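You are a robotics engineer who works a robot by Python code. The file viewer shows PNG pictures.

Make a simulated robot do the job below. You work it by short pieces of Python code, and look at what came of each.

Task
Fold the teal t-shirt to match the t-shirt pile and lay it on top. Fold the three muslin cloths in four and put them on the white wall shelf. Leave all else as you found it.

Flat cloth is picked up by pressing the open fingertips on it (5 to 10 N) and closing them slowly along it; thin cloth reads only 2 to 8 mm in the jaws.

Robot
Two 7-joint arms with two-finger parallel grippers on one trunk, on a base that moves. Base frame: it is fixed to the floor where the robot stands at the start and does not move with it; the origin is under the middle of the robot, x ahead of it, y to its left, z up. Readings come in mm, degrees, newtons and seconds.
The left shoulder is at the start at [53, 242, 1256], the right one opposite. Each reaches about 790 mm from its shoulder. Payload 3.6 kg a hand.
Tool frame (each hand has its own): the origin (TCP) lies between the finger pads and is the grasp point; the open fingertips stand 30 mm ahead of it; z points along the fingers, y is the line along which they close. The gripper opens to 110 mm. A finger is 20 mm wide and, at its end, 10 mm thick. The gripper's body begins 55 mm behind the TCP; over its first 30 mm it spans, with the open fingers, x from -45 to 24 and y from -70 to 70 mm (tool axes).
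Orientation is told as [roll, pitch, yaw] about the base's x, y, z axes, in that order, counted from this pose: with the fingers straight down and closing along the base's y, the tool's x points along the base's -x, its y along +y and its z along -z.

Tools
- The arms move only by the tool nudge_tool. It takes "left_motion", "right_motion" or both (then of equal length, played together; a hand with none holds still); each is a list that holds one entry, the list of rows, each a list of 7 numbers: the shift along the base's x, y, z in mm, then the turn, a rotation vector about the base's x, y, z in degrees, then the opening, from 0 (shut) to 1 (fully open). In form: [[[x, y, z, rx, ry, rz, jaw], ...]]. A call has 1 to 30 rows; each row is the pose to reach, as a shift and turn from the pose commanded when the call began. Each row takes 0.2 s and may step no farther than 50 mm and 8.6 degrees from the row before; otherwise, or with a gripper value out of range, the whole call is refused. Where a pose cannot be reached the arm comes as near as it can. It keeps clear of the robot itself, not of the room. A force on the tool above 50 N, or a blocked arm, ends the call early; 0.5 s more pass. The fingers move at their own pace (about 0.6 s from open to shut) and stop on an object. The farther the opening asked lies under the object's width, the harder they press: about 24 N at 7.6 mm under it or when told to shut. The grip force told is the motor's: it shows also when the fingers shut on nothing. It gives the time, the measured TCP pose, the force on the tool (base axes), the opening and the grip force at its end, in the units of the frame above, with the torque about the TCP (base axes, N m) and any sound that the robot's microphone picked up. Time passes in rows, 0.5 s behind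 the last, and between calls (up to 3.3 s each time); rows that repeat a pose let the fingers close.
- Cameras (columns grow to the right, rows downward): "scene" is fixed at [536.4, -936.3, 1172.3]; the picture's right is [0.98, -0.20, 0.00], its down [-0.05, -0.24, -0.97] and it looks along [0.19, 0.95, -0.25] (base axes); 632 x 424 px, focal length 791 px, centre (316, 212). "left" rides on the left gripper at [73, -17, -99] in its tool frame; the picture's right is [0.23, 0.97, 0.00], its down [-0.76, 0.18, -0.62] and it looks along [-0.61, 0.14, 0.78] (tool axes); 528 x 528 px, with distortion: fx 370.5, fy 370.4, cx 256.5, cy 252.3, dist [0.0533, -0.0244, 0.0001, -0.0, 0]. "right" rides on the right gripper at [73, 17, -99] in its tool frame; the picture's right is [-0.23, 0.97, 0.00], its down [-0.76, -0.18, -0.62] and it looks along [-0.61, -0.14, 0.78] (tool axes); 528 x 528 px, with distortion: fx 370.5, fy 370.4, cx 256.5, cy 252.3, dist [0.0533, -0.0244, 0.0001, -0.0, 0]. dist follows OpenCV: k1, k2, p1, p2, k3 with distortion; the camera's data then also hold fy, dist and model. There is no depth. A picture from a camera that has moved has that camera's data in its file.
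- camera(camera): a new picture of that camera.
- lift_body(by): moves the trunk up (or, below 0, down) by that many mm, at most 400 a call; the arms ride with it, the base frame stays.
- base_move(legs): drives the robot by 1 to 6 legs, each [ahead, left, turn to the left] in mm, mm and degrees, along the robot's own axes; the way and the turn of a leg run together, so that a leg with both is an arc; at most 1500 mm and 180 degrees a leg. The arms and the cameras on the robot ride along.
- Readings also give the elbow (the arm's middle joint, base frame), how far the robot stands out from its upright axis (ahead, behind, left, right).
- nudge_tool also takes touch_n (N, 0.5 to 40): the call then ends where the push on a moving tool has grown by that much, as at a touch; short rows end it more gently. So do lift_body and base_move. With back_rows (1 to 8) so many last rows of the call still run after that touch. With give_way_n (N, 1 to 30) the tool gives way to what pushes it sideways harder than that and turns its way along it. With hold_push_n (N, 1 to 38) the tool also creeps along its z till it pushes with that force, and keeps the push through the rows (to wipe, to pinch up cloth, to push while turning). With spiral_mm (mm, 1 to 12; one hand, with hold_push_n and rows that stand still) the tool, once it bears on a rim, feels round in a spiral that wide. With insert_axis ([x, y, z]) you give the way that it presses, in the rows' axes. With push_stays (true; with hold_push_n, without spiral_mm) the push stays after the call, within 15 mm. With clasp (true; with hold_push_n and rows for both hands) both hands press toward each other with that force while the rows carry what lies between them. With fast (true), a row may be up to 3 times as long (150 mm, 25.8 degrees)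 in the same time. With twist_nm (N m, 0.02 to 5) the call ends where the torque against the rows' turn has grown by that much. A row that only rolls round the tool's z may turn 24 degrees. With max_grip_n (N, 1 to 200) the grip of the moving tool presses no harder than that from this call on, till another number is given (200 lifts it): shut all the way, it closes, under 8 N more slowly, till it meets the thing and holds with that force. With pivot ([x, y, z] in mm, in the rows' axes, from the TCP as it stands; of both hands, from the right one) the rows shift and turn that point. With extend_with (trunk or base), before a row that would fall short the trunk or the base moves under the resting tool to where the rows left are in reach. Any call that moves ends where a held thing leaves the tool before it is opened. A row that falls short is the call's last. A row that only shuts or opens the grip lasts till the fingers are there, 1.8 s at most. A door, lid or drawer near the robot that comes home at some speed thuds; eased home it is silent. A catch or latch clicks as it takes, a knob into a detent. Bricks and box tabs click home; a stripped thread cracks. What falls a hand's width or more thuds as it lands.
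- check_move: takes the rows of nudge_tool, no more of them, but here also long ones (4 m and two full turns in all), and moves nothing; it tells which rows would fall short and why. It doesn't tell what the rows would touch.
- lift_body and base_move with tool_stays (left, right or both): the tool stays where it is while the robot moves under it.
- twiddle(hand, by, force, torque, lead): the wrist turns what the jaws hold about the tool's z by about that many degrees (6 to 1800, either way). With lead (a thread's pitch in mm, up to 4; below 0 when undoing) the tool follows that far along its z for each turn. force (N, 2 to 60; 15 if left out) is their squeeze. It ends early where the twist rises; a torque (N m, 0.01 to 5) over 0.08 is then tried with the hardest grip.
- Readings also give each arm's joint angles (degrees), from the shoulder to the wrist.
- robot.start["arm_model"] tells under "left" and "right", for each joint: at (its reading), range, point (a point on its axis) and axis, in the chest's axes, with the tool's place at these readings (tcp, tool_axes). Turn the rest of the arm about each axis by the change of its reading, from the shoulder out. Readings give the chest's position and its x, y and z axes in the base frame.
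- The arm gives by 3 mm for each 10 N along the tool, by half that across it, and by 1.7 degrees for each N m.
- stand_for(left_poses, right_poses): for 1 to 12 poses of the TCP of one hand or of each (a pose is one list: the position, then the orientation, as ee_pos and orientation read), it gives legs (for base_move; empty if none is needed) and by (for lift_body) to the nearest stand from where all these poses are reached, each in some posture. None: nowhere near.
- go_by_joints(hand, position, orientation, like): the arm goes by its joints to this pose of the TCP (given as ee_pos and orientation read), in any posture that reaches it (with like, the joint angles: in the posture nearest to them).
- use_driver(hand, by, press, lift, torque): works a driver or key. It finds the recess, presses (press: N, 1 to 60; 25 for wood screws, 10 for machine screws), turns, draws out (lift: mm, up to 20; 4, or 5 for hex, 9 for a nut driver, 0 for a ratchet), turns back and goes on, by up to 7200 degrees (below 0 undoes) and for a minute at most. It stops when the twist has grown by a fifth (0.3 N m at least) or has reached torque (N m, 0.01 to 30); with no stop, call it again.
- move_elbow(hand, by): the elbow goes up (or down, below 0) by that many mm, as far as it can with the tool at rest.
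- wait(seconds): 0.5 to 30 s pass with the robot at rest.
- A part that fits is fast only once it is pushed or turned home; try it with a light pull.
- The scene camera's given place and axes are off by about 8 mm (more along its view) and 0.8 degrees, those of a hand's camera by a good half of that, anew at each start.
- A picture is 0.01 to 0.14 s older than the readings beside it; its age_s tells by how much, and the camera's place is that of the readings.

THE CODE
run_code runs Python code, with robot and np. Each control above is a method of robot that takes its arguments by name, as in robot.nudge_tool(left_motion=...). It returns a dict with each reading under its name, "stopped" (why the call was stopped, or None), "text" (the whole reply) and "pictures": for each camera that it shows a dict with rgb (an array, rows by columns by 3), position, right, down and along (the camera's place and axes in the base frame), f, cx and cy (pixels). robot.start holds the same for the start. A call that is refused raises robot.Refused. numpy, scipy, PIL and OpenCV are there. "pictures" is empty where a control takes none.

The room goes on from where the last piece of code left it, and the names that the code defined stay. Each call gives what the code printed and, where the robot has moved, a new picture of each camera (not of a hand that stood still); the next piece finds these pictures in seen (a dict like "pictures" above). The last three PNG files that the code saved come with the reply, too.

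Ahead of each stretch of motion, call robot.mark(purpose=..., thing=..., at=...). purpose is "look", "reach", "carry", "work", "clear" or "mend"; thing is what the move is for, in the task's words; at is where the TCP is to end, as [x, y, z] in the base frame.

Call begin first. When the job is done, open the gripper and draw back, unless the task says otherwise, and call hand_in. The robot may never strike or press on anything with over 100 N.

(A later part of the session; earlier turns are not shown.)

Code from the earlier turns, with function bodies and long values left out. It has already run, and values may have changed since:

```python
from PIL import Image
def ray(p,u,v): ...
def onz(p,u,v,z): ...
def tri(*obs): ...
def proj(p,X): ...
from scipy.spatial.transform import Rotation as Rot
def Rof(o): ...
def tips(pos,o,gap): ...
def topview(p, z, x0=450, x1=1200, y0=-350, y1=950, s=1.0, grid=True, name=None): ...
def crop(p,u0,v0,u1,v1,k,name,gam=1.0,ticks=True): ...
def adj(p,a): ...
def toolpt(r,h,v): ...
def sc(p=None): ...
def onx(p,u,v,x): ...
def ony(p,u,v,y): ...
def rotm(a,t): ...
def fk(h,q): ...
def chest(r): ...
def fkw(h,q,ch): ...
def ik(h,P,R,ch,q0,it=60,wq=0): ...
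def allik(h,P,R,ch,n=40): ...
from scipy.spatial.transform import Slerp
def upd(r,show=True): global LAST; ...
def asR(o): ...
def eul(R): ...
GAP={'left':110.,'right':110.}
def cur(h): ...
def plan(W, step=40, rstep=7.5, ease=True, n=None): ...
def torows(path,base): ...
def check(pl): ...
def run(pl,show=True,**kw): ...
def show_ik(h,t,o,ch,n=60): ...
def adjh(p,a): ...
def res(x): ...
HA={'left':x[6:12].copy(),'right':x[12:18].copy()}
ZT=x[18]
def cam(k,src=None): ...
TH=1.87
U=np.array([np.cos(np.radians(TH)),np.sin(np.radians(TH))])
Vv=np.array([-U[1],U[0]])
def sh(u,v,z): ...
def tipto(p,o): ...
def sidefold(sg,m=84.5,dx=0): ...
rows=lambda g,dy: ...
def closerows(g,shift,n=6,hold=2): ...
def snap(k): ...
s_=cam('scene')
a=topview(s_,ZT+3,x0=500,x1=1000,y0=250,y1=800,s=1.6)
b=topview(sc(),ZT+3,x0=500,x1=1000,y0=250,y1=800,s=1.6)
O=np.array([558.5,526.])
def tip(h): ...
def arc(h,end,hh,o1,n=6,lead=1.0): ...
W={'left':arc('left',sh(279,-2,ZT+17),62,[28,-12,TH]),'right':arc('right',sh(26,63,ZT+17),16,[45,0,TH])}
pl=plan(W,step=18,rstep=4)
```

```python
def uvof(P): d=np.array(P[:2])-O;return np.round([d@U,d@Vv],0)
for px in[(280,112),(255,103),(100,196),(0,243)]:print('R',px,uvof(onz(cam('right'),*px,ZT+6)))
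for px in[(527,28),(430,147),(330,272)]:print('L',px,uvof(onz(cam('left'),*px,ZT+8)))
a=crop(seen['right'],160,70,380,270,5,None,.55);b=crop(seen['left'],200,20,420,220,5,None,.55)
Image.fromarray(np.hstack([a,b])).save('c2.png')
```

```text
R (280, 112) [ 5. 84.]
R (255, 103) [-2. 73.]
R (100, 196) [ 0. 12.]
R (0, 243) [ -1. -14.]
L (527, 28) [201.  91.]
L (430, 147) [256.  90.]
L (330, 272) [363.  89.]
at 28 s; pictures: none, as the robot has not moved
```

View /workdir/runs/start0/c2.png

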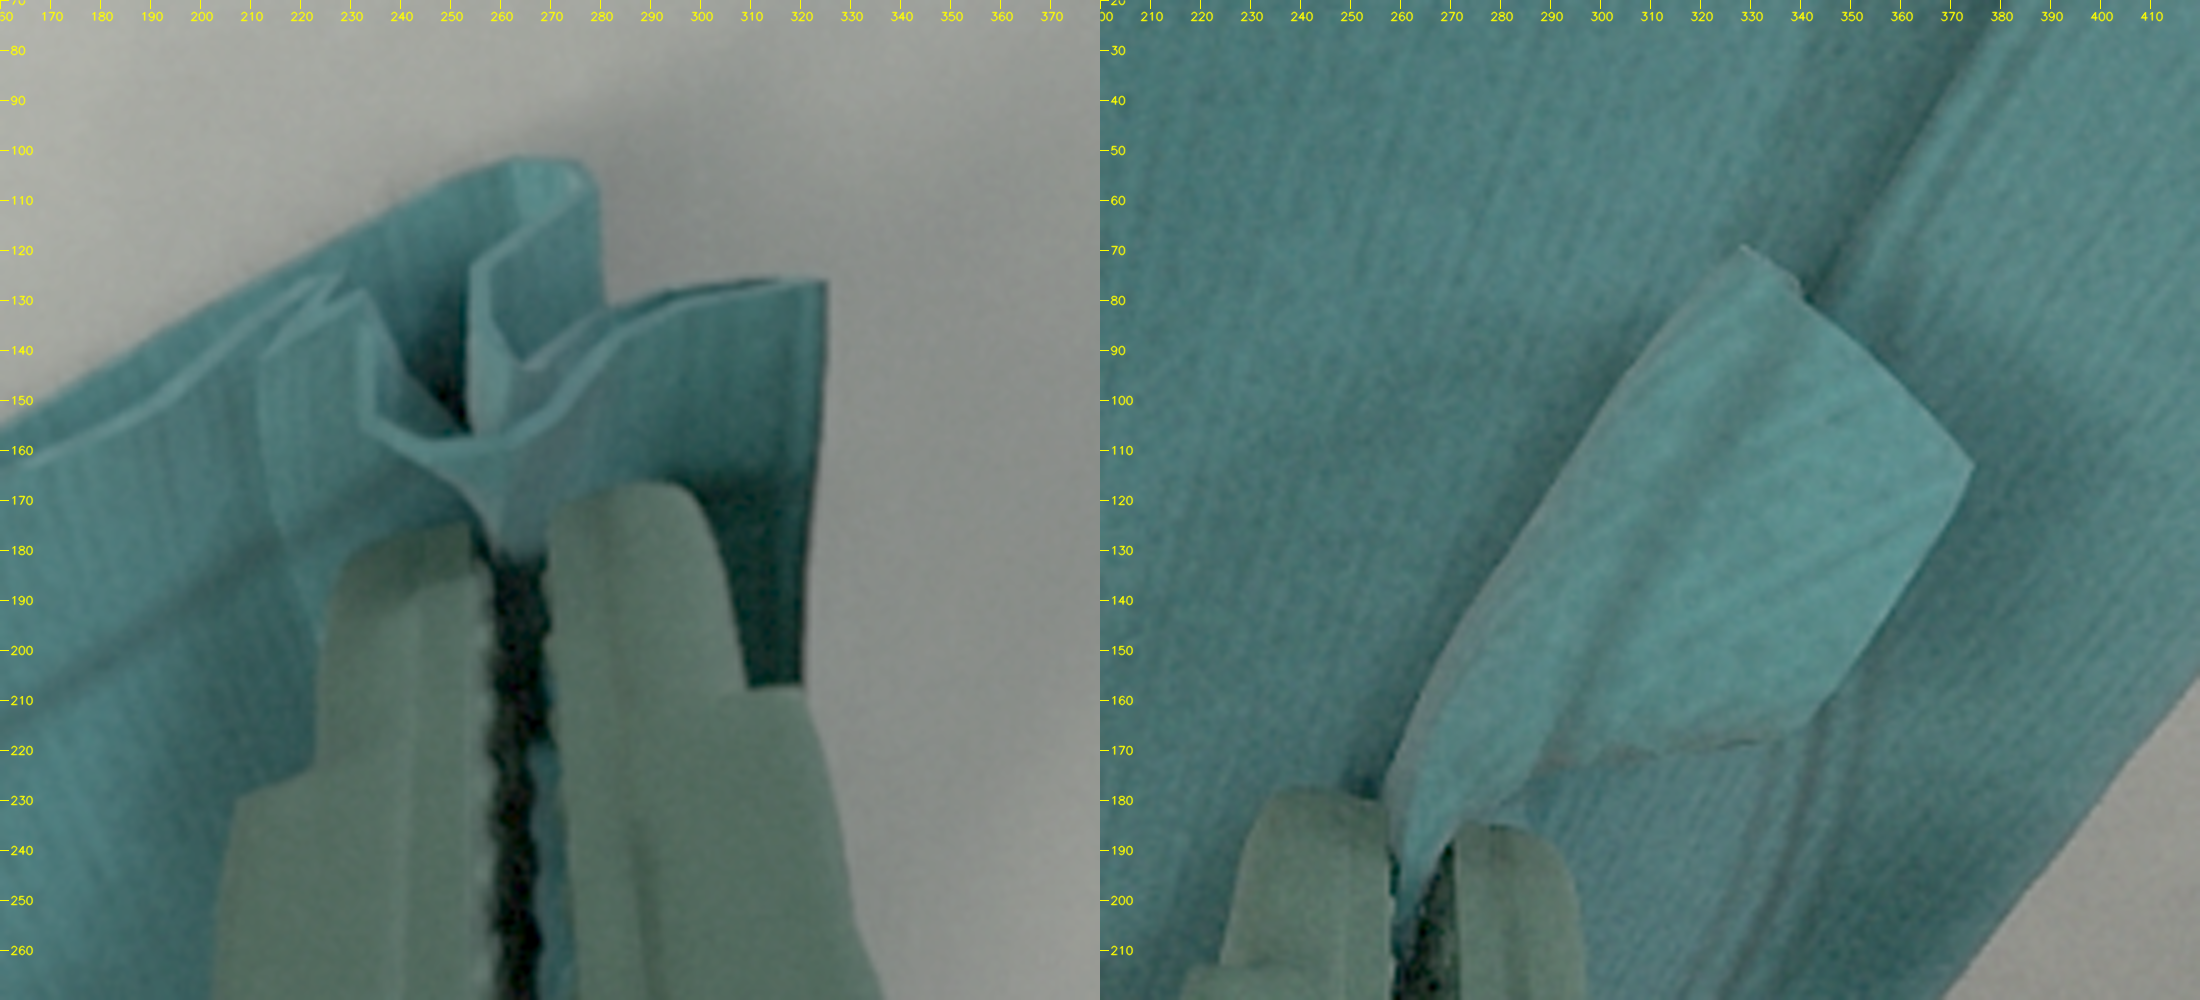

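```python
robot.mark(purpose='work',thing='teal t-shirt, fold the left side in',at=[832,503,803])
pL,RL,_=cur('left');pR,RR,_=cur('right');dv=np.r_[-Vv,0]
pl=plan({'left':[(pL+dv*15+[0,0,1],None,0)],'right':[(pR+dv*13+[0,0,4],None,0)]},n=3,ease=False)
r=run(pl,show=False)
robot.mark(purpose='clear',thing='teal t-shirt',at=[600,610,940])
pL,RL,_=cur('left');pR,RR,_=cur('right')
W={'left':[(pL+dv*3+[0,0,6],None,26),(pL+dv*28+[0,0,28],None,36),(pL+dv*25+[-50,0,85],[14,-10,TH],45),([610,615,945],[0,-5,TH],45)],
   'right':[(pR+dv*3+[0,0,9],None,26),(pR+dv*32+[0,0,28],None,36),(pR+dv*100+[10,0,80],[25,0,TH],45),([615,400,945],[0,-5,TH],45)]}
pa=plan({h:w[:1] for h,w in W.items()},n=3,ease=False)
pb=plan(W,step=30,rstep=6)
pl={h:pa[h]+pb[h][1:] for h in W}
if check(pl): r=run(pl)
crop(snap('scene'),130,170,400,290,7,'c1.png',.8);
```

```text
16 rows: left hand would fall short: row 4 (row 4: joint 2 at its end (1 is at the shoulder); short by 5.0 mm and 0.0 degrees; another posture of the arm reaches the last pose; with extend_with the robot looks for a place from which the rows are in reach)
at 29 s; pictures: scene, right, left, c1.png
```

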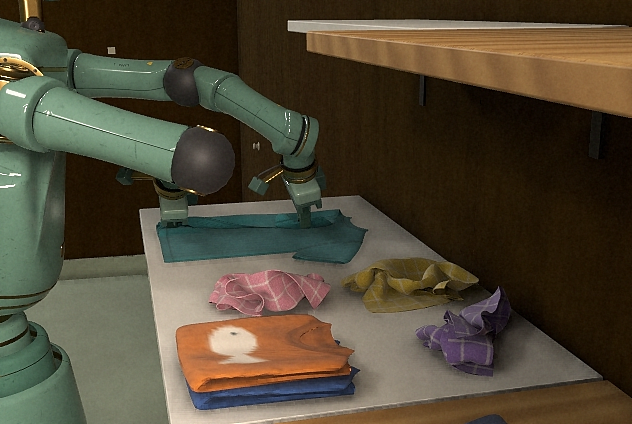

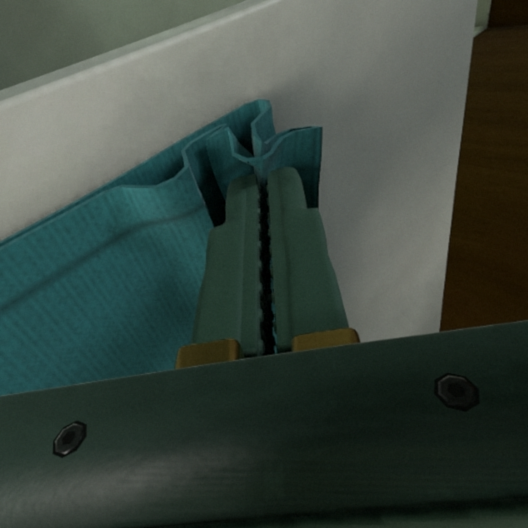

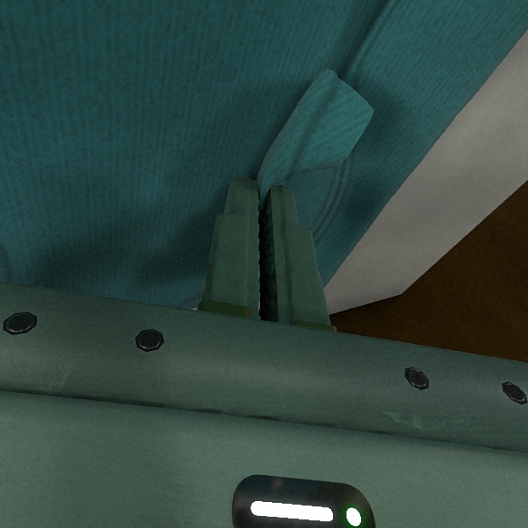

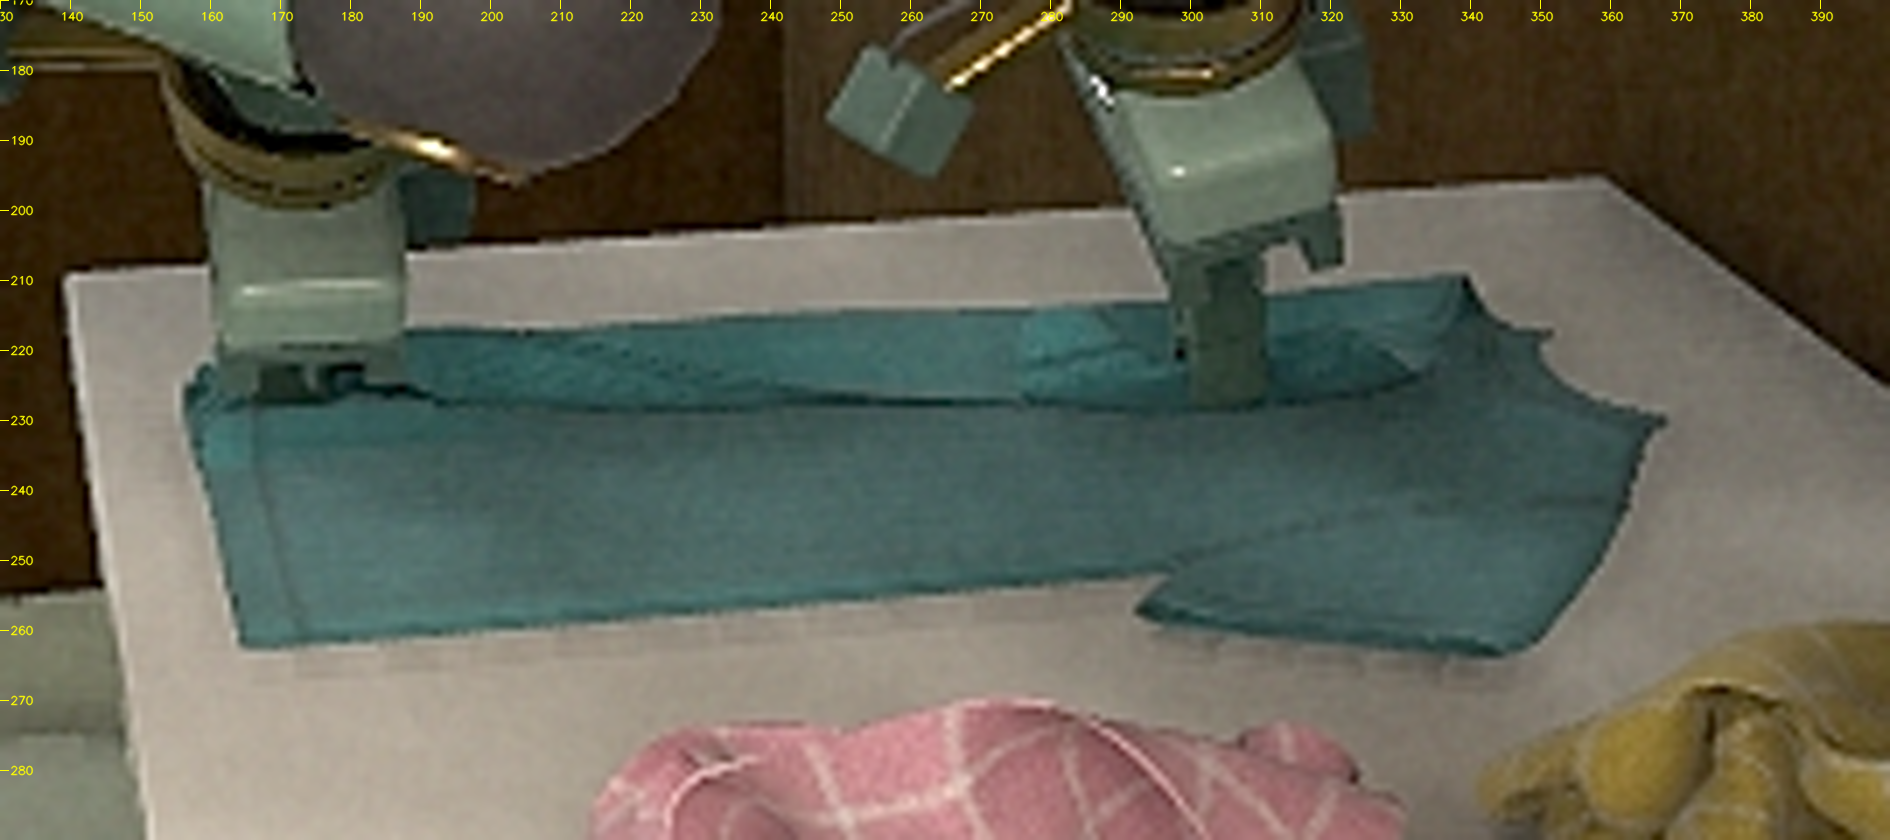

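```python
robot.mark(purpose='mend',thing='teal t-shirt, left hem flap',at=tipto(sh(26,42,ZT+28),[48,0,TH]).round().tolist())
ws=[(sh(26,62,ZT+42),[35,0,TH]),(sh(26,58,ZT+50),[38,0,TH]),(sh(26,42,ZT+42),[45,0,TH]),(sh(26,36,ZT+28),[48,0,TH])]
pl=plan({'right':[(tipto(p,o_),o_,0) for p,o_ in ws]},step=12,rstep=4)
if check(pl): r=run(pl)
crop(snap('scene'),130,170,400,290,7,'c1.png',.8);
```

```text
9 rows: every row is in reach
t 31.0 stopped: None | base [220.7, 519.7, 0.2] chest [326.0, 521.6, 1055.3]
  left [833.0, 503.1, 802.9] [27.7, -11.9, 1.9] F [-1.1, 1.4, -0.5] gap 3.5 22.6 elb [628.9, 635.0, 1043.0] q [108.0, -20.0, -118.0, 42.0, 126.0, -112.0, 102.0]
  right [584.7, 540.1, 810.8] [48.0, -0.4, 2.1] F [-1.8, -0.1, 0.3] gap 2.5 24.3 elb [600.8, 113.0, 978.9] q [92.0, 38.0, -100.0, 133.0, 72.0, -42.0, 111.0]
  >> ["right joints allow a turn about the tool's z of: [60.0, -360.0]"]
at 31 s; pictures: scene, right, c1.png
```

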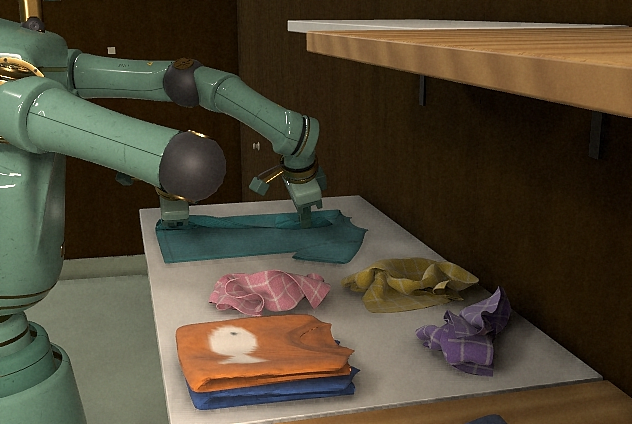

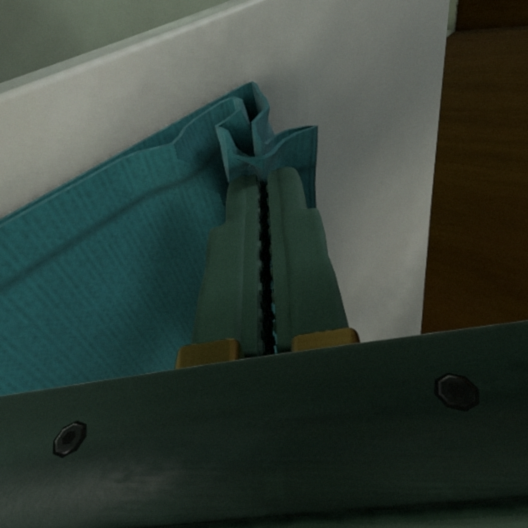

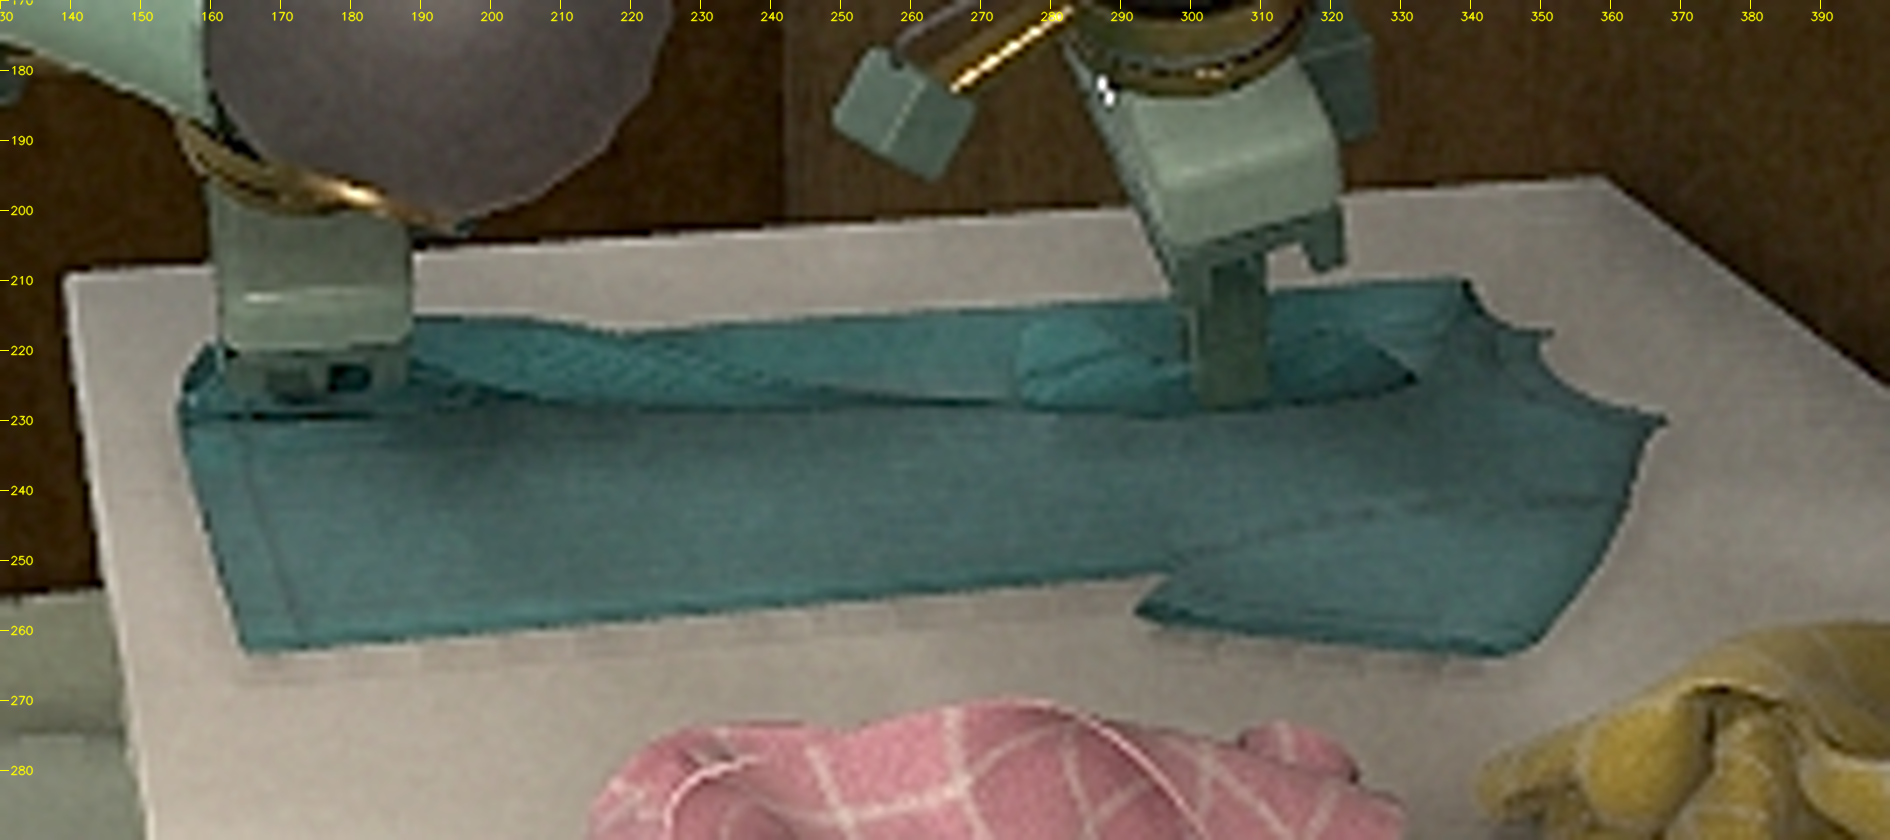

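```python
robot.mark(purpose='clear',thing='teal t-shirt',at=[610,615,945])
pL,RL,_=cur('left');pR,RR,_=cur('right')
Wa={'left':[(pL+dv*2+[0,0,7],None,28)],'right':[(pR+dv*3+[0,0,3],None,28)]}
W={'left':Wa['left']+[(pL+dv*14+[-8,0,35],[22,-13,TH],36),(pL+dv*5+[-60,0,90],[12,-10,TH],45),([610,615,945],[0,-5,TH],45)],
   'right':Wa['right']+[(pR+dv*32+[0,0,22],None,36),(pR+dv*90+[10,0,75],[25,0,TH],45),([615,400,945],[0,-5,TH],45)]}
pa=plan(Wa,n=3,ease=False);pb=plan(W,step=30,rstep=6)
pl={h:pa[h]+pb[h][1:] for h in W}
if check(pl): r=run(pl)
crop(snap('scene'),130,170,400,290,7,'c1.png',.8);
```

```text
16 rows: every row is in reach
t 34.7 stopped: None | base [220.7, 519.6, 0.2] chest [325.6, 521.6, 1056.2]
  left [609.9, 615.5, 945.6] [0.1, -5.1, 1.9] F [0.1, 0.1, 0.1] gap 45.2 0.0 elb [592.9, 900.9, 1181.3] q [135.0, 31.0, -100.0, 131.0, 136.0, -95.0, 127.0]
  right [615.0, 400.4, 944.5] [0.2, -5.0, 1.5] F [-0.3, -0.2, 0.0] gap 45.5 0.0 elb [568.9, 119.2, 1200.1] q [142.0, 36.0, -108.0, 133.0, 135.0, -88.0, 115.0]
  >> ["left joints allow a turn about the tool's z of: [340.0, -80.0]", "right joints allow a turn about the tool's z of: [80.0, -340.0]"]
at 35 s; pictures: scene, right, left, c1.png
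```

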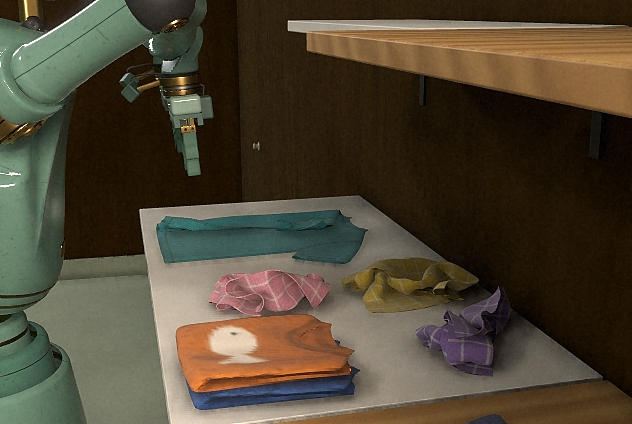

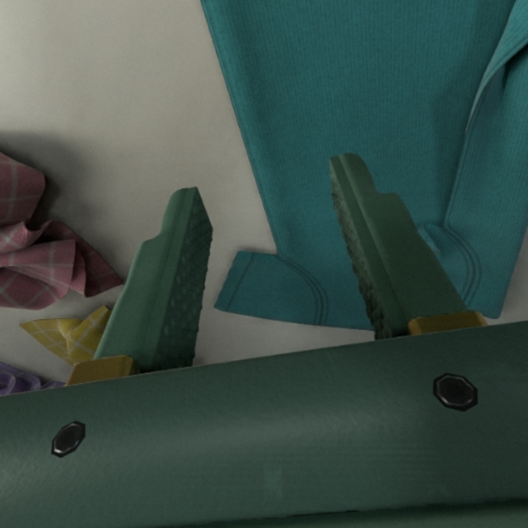

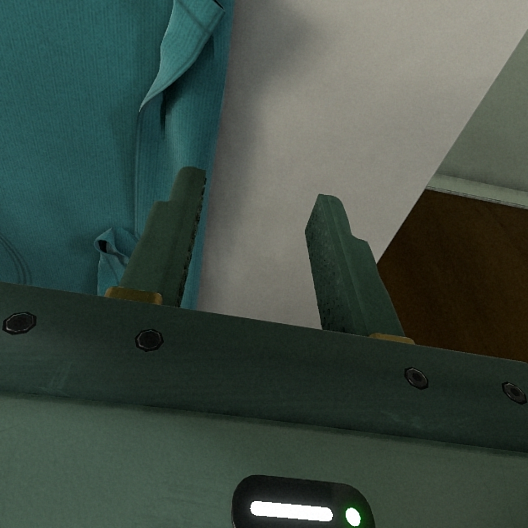

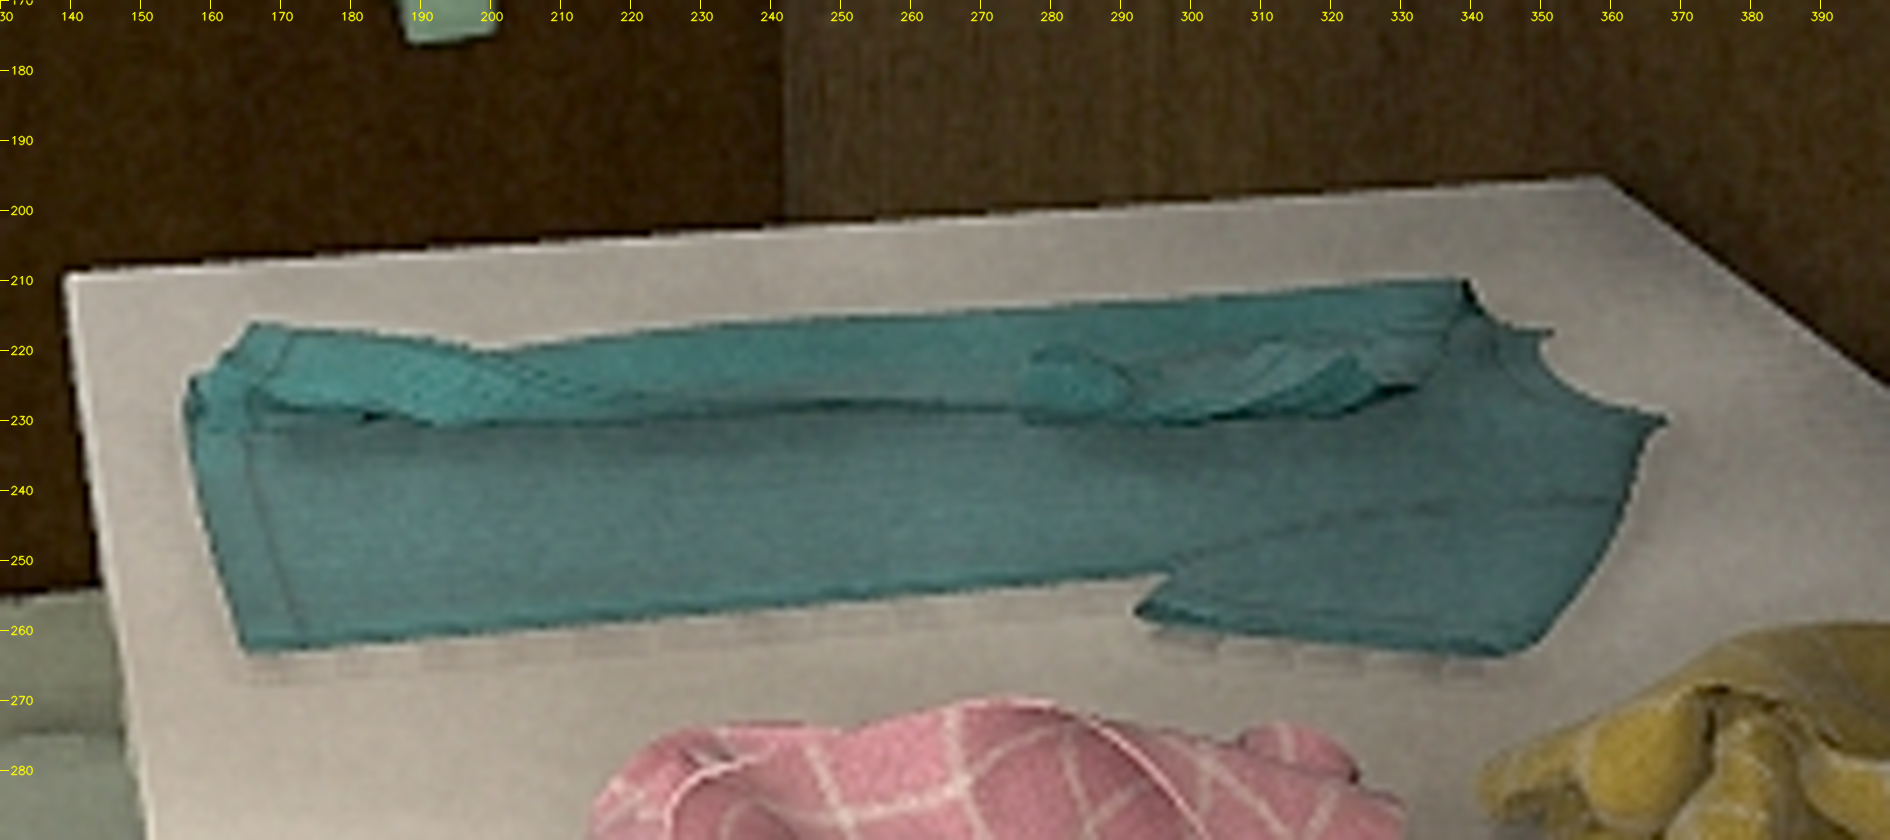

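```python
def tops(z,x0,x1,y0,y1,s,name='t1.png',ks=('left','right'),gam=.7,src=None):
    ims=[topview(cam(k,src),z,x0,x1,y0,y1,s) for k in ks]
    im=np.hstack(ims);im=((im/255.)**gam*255).astype(np.uint8);Image.fromarray(im).save(name)
tops(ZT+8,530,980,270,680,2.2)
crop(seen['left'],60,0,280,310,4,'c2.png',.7)
print(tri((cam('left'),224,10),(cam('scene'),165.5,216)))
```

```text
(array([575.7, 584.1, 792.1]), [0.6, 0.6])
at 35 s; pictures: t1.png, c2.png
```

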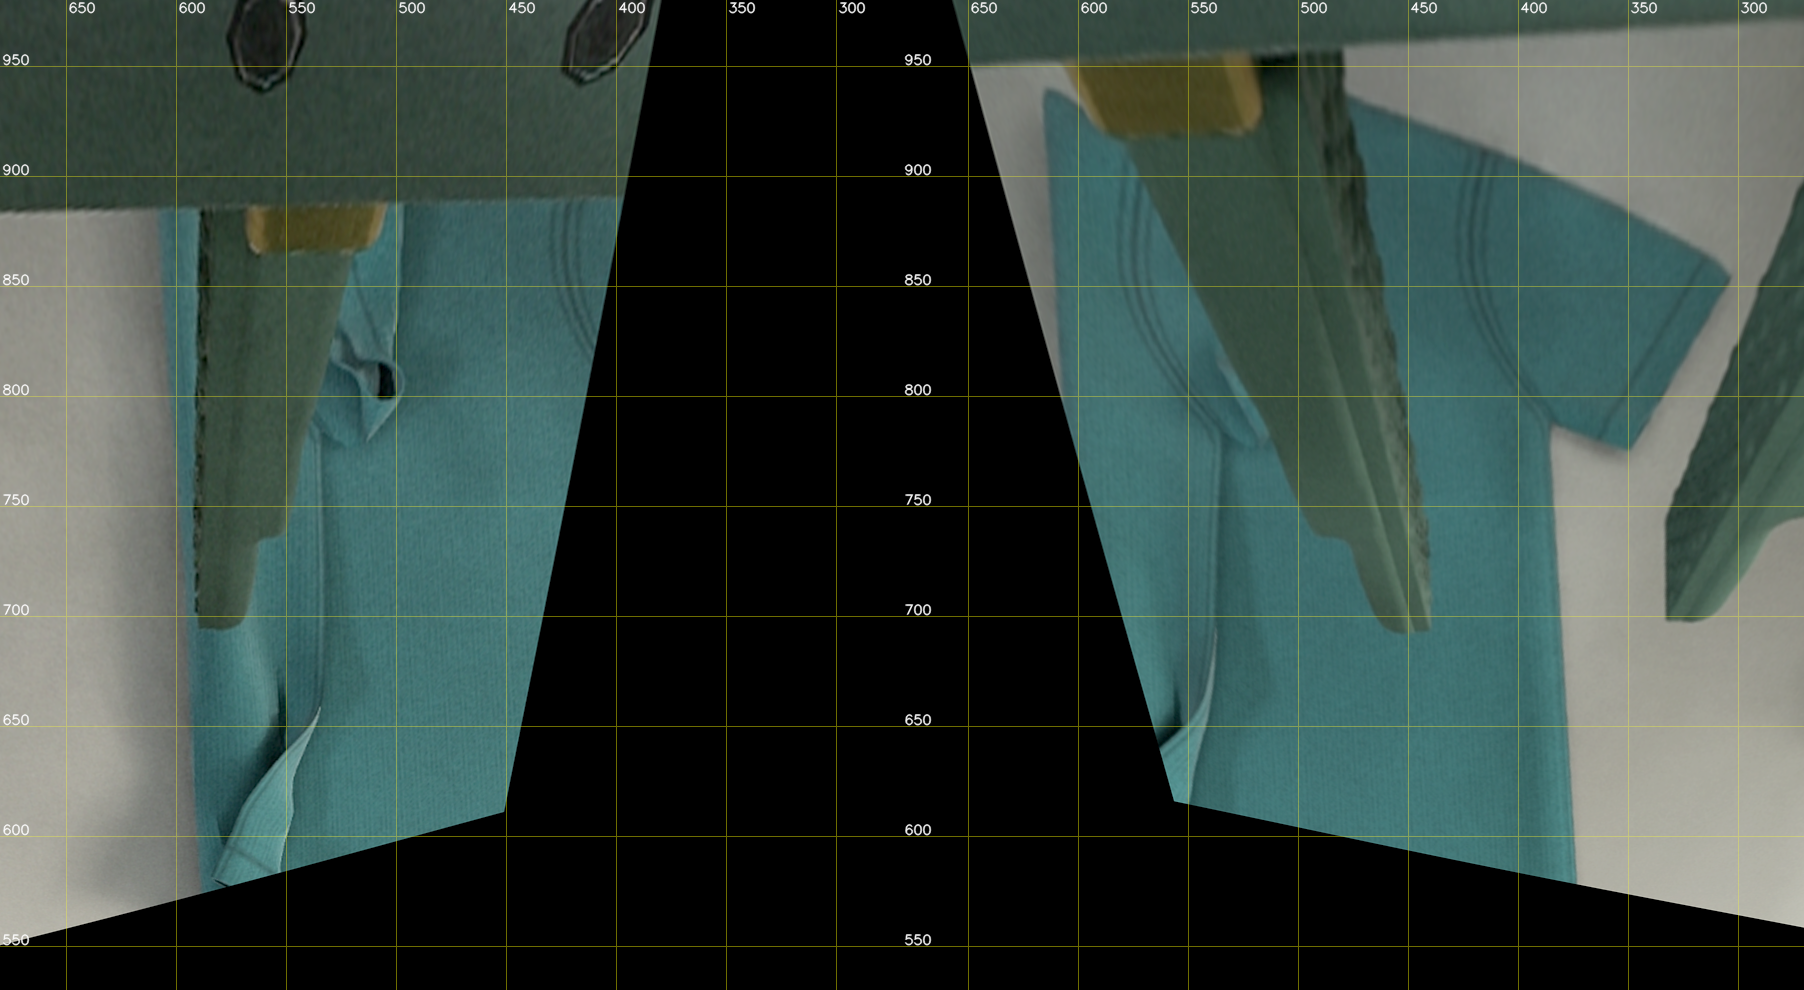

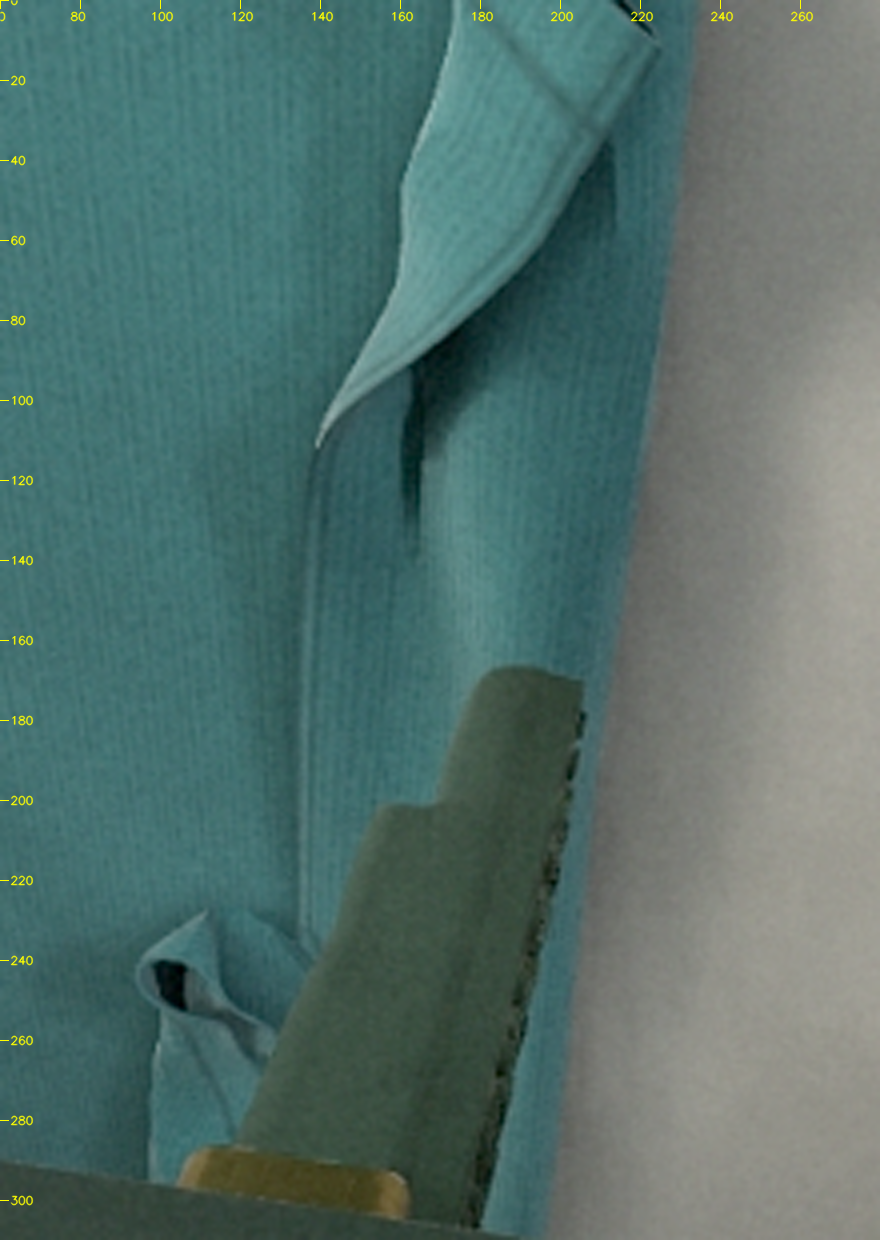

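```python
cr=cam('right')
c1=onz(cr,238,251,ZT+3);c2=onz(cr,214,306,ZT+3);print(c1.round(),c2.round(),onz(cr,201,0,ZT+3).round(),onz(cr,277,254,ZT+3).round(),onz(cam('scene'),164.7,263,ZT+3).round())
cm=(c1+c2)/2;e=(c2-c1)[:2];e/=np.linalg.norm(e);nin=np.array([-e[1],e[0]]);yawS=np.degrees(np.arctan2(e[1],e[0]));print(cm,nin,yawS)
g=28
pS=np.r_[cm[:2]+e*4+nin*(g/2-2),803];pH=np.array([585,370+g/2-2,803])
W={'left':[([592,648,835],[0,0,TH],g),([590,625,813],None,g),([590,545,811],None,g),([587,450,822],None,g),(pH+[0,0,10],None,g),(pH,None,g)],
   'right':[([670,370,885],[0,-3,-10],g),([700,355,868],[0,-2,-15],g),([750,342,848],[0,0,-24],g),(pS+[-20,0,28],[0,0,yawS],g),(pS+[0,0,10],None,g),(pS,None,g)]}
pl=plan(W,step=25)
robot.mark(purpose='reach',thing='teal t-shirt, right cuff and hem corner',at=pS.round().tolist())
if check(pl): r=run(pl)
crop(snap('scene'),130,170,400,290,7,'c1.png',.8);
```

```text
[780. 348. 766.] [858. 302. 766.] [579. 373. 766.] [792. 384. 766.] [565. 367. 766.]
[818.85949479 324.90109044 765.81445178] [0.50806236 0.86132029] -30.5348503154811
18 rows: every row is in reach
t 38.7 stopped: None | base [220.7, 519.6, 0.2] chest [326.3, 521.6, 1054.7]
  left [584.4, 381.8, 802.5] [0.2, 0.1, 1.9] F [-0.1, -0.2, 0.2] gap 29.2 0.1 elb [637.0, 656.1, 1066.0] q [112.0, -15.0, -104.0, 93.0, 120.0, -89.0, 135.0]
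  right [827.5, 333.2, 803.3] [0.1, 0.3, -30.2] F [-0.3, 0.0, 0.3] gap 29.5 0.0 elb [626.0, 145.0, 1084.9] q [117.0, 31.0, -116.0, 83.0, 126.0, -84.0, 103.0]
  >> ["left joints allow a turn about the tool's z of: [340.0, -50.0]", "right joints allow a turn about the tool's z of: [80.0, -290.0]"]
at 39 s; pictures: scene, right, left, c1.png
```

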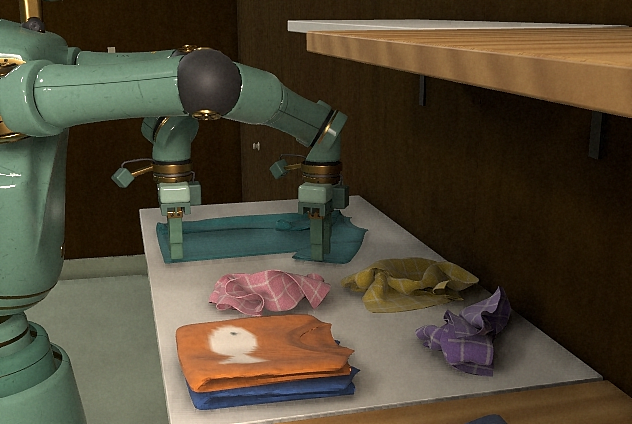

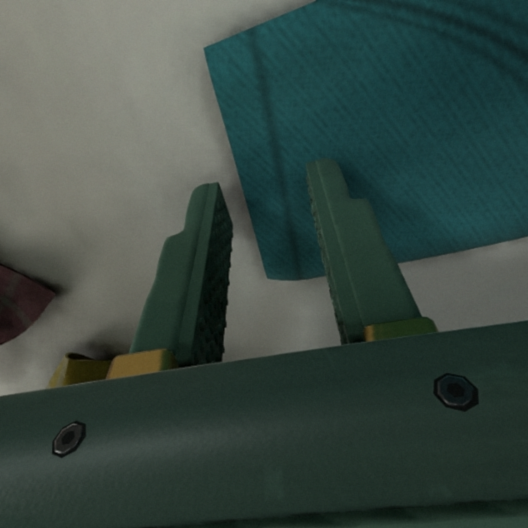

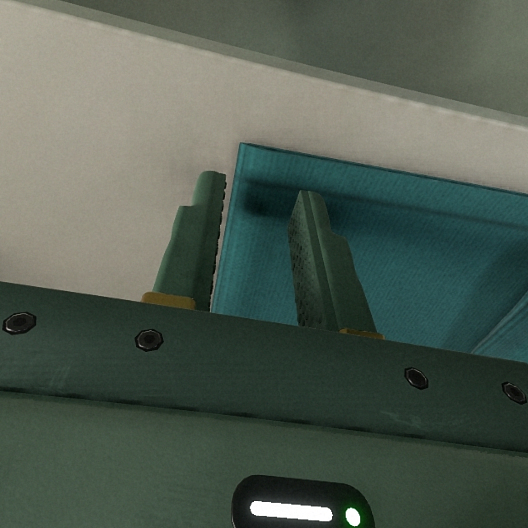

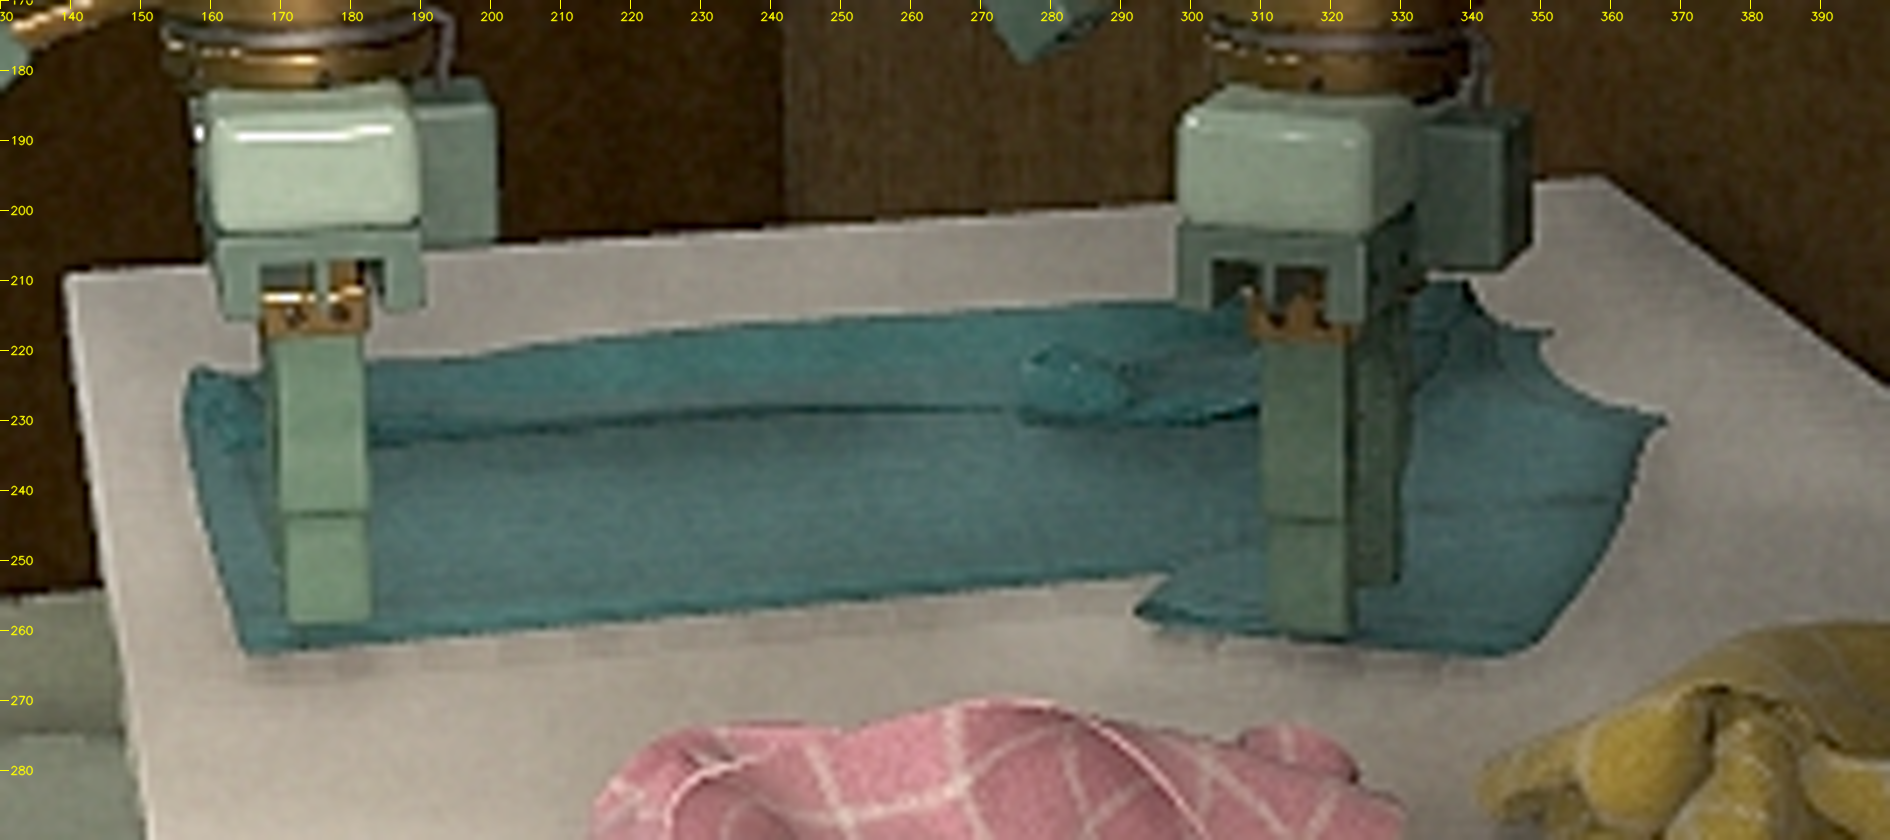

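```python
def pinch(sp,push=7,down=4,n=6,show=True):
    # sp: hand -> (shift xy while closing, shift xy while pressing)
    mo={h+'_motion':[[[*(np.array(v[1],float)*min(1,i/2)),-down*min(1,i/2),0,0,0,GAP[h]/110] for i in range(1,6)]] for h,v in sp.items()}
    mo={k:[[list(map(float,a)) for a in v[0]]] for k,v in mo.items()}
    r=upd(robot.nudge_tool(**mo,hold_push_n=push),False)
    print('press',{h:(r[h+'_ee_pos'],r[h+'_force']) for h in sp})
    if min(abs(np.dot(r[h+'_force'],cur(h)[1][:,2])) for h in sp)<3.5:
        r=upd(robot.nudge_tool(**{h+'_motion':[[[0,0,0,0,0,0,GAP[h]/110]]*4] for h in sp},hold_push_n=push),False)
        print('press2',{h:(r[h+'_ee_pos'],r[h+'_force']) for h in sp})
    mo={}
    for h,v in sp.items():
        s=np.array(v[0],float);g=GAP[h]
        rows=[[*(s*min(1,(i+1)/n)),0,0,0,0,g*max(0,1-i/n)/110] for i in range(0,n+2)]
        mo[h+'_motion']=[[list(map(float,a)) for a in rows]];GAP[h]=0
    return upd(robot.nudge_tool(**mo,hold_push_n=push),show)
r=pinch({'left':(Vv*12,Vv*1.5),'right':(nin*12,nin*2)})
```

```text
press {'left': ([584.6, 382.5, 792.8], [-0.9, 0.3, 7.2]), 'right': ([828.8, 334.8, 797.4], [0.8, -0.7, 5.9])}
t 46.5 stopped: None | base [220.7, 519.6, 0.2] chest [325.4, 522.0, 1054.9]
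  left [584.0, 394.6, 793.1] [0.2, 0.0, 2.1] F [-0.5, 0.1, 6.1] gap 4.5 2.6 elb [641.2, 666.0, 1063.0] q [111.0, -13.0, -105.0, 96.0, 118.0, -88.0, 136.0]
  right [834.8, 345.8, 797.4] [0.4, -0.2, -30.1] F [-1.1, -0.3, 7.8] gap 3.5 6.9 elb [633.1, 158.0, 1078.0] q [115.0, 28.0, -115.0, 80.0, 125.0, -83.0, 103.0]
  >> ["left joints allow a turn about the tool's z of: [340.0, -50.0]", "right joints allow a turn about the tool's z of: [80.0, -290.0]"]
at 47 s; pictures: scene, right, left
```

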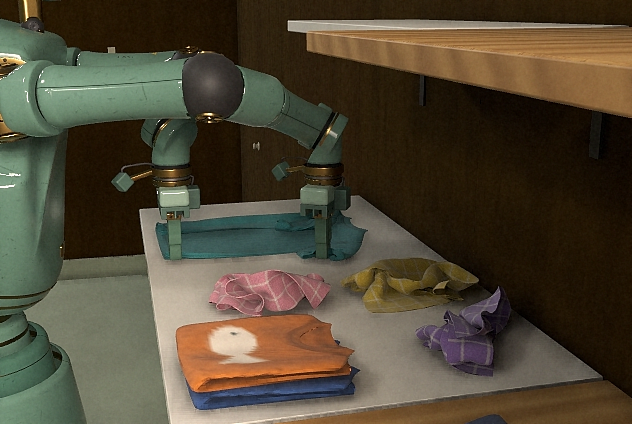

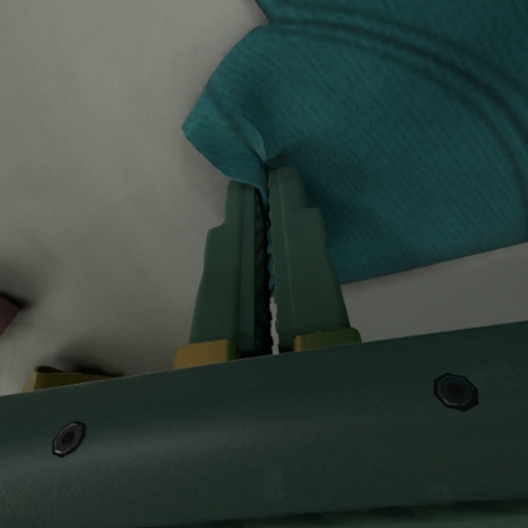

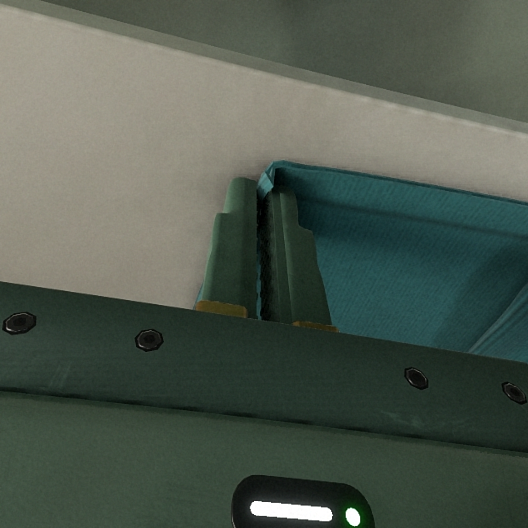

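```python
O=np.array([558.5,524.5])
W={'right':arc('right',sh(270,-3,ZT+28),62,[-30,0,33]),'left':arc('left',sh(21,-56,ZT+24),26,[-45,0,TH])}
pl=plan(W,step=18,rstep=5)
robot.mark(purpose='work',thing='teal t-shirt, fold the right side in',at=W['right'][-1][0].round().tolist())
if check(pl): r=run(pl)
crop(snap('scene'),130,170,400,290,7,'c1.png',.8);
```

```text
17 rows: every row is in reach
t 50.5 stopped: None | base [220.7, 519.6, 0.2] chest [326.4, 522.0, 1054.6]
  left [581.4, 491.1, 805.3] [-45.1, -0.1, 1.4] F [0.9, -1.3, 0.9] gap 2.8 23.6 elb [602.0, 914.0, 954.0] q [87.0, 34.0, -95.0, 133.0, 69.0, -53.0, 120.0]
  right [820.8, 542.7, 813.9] [-30.5, -0.1, 32.7] F [1.1, -0.4, 0.5] gap 3.2 6.8 elb [643.1, 377.9, 1067.9] q [113.0, -13.0, -116.0, 60.0, 120.0, -108.0, 75.0]
  >> ["left joints allow a turn about the tool's z of: [360.0, -60.0]", "right joints allow a turn about the tool's z of: [110.0, -260.0]"]
at 50 s; pictures: scene, right, left, c1.png
```

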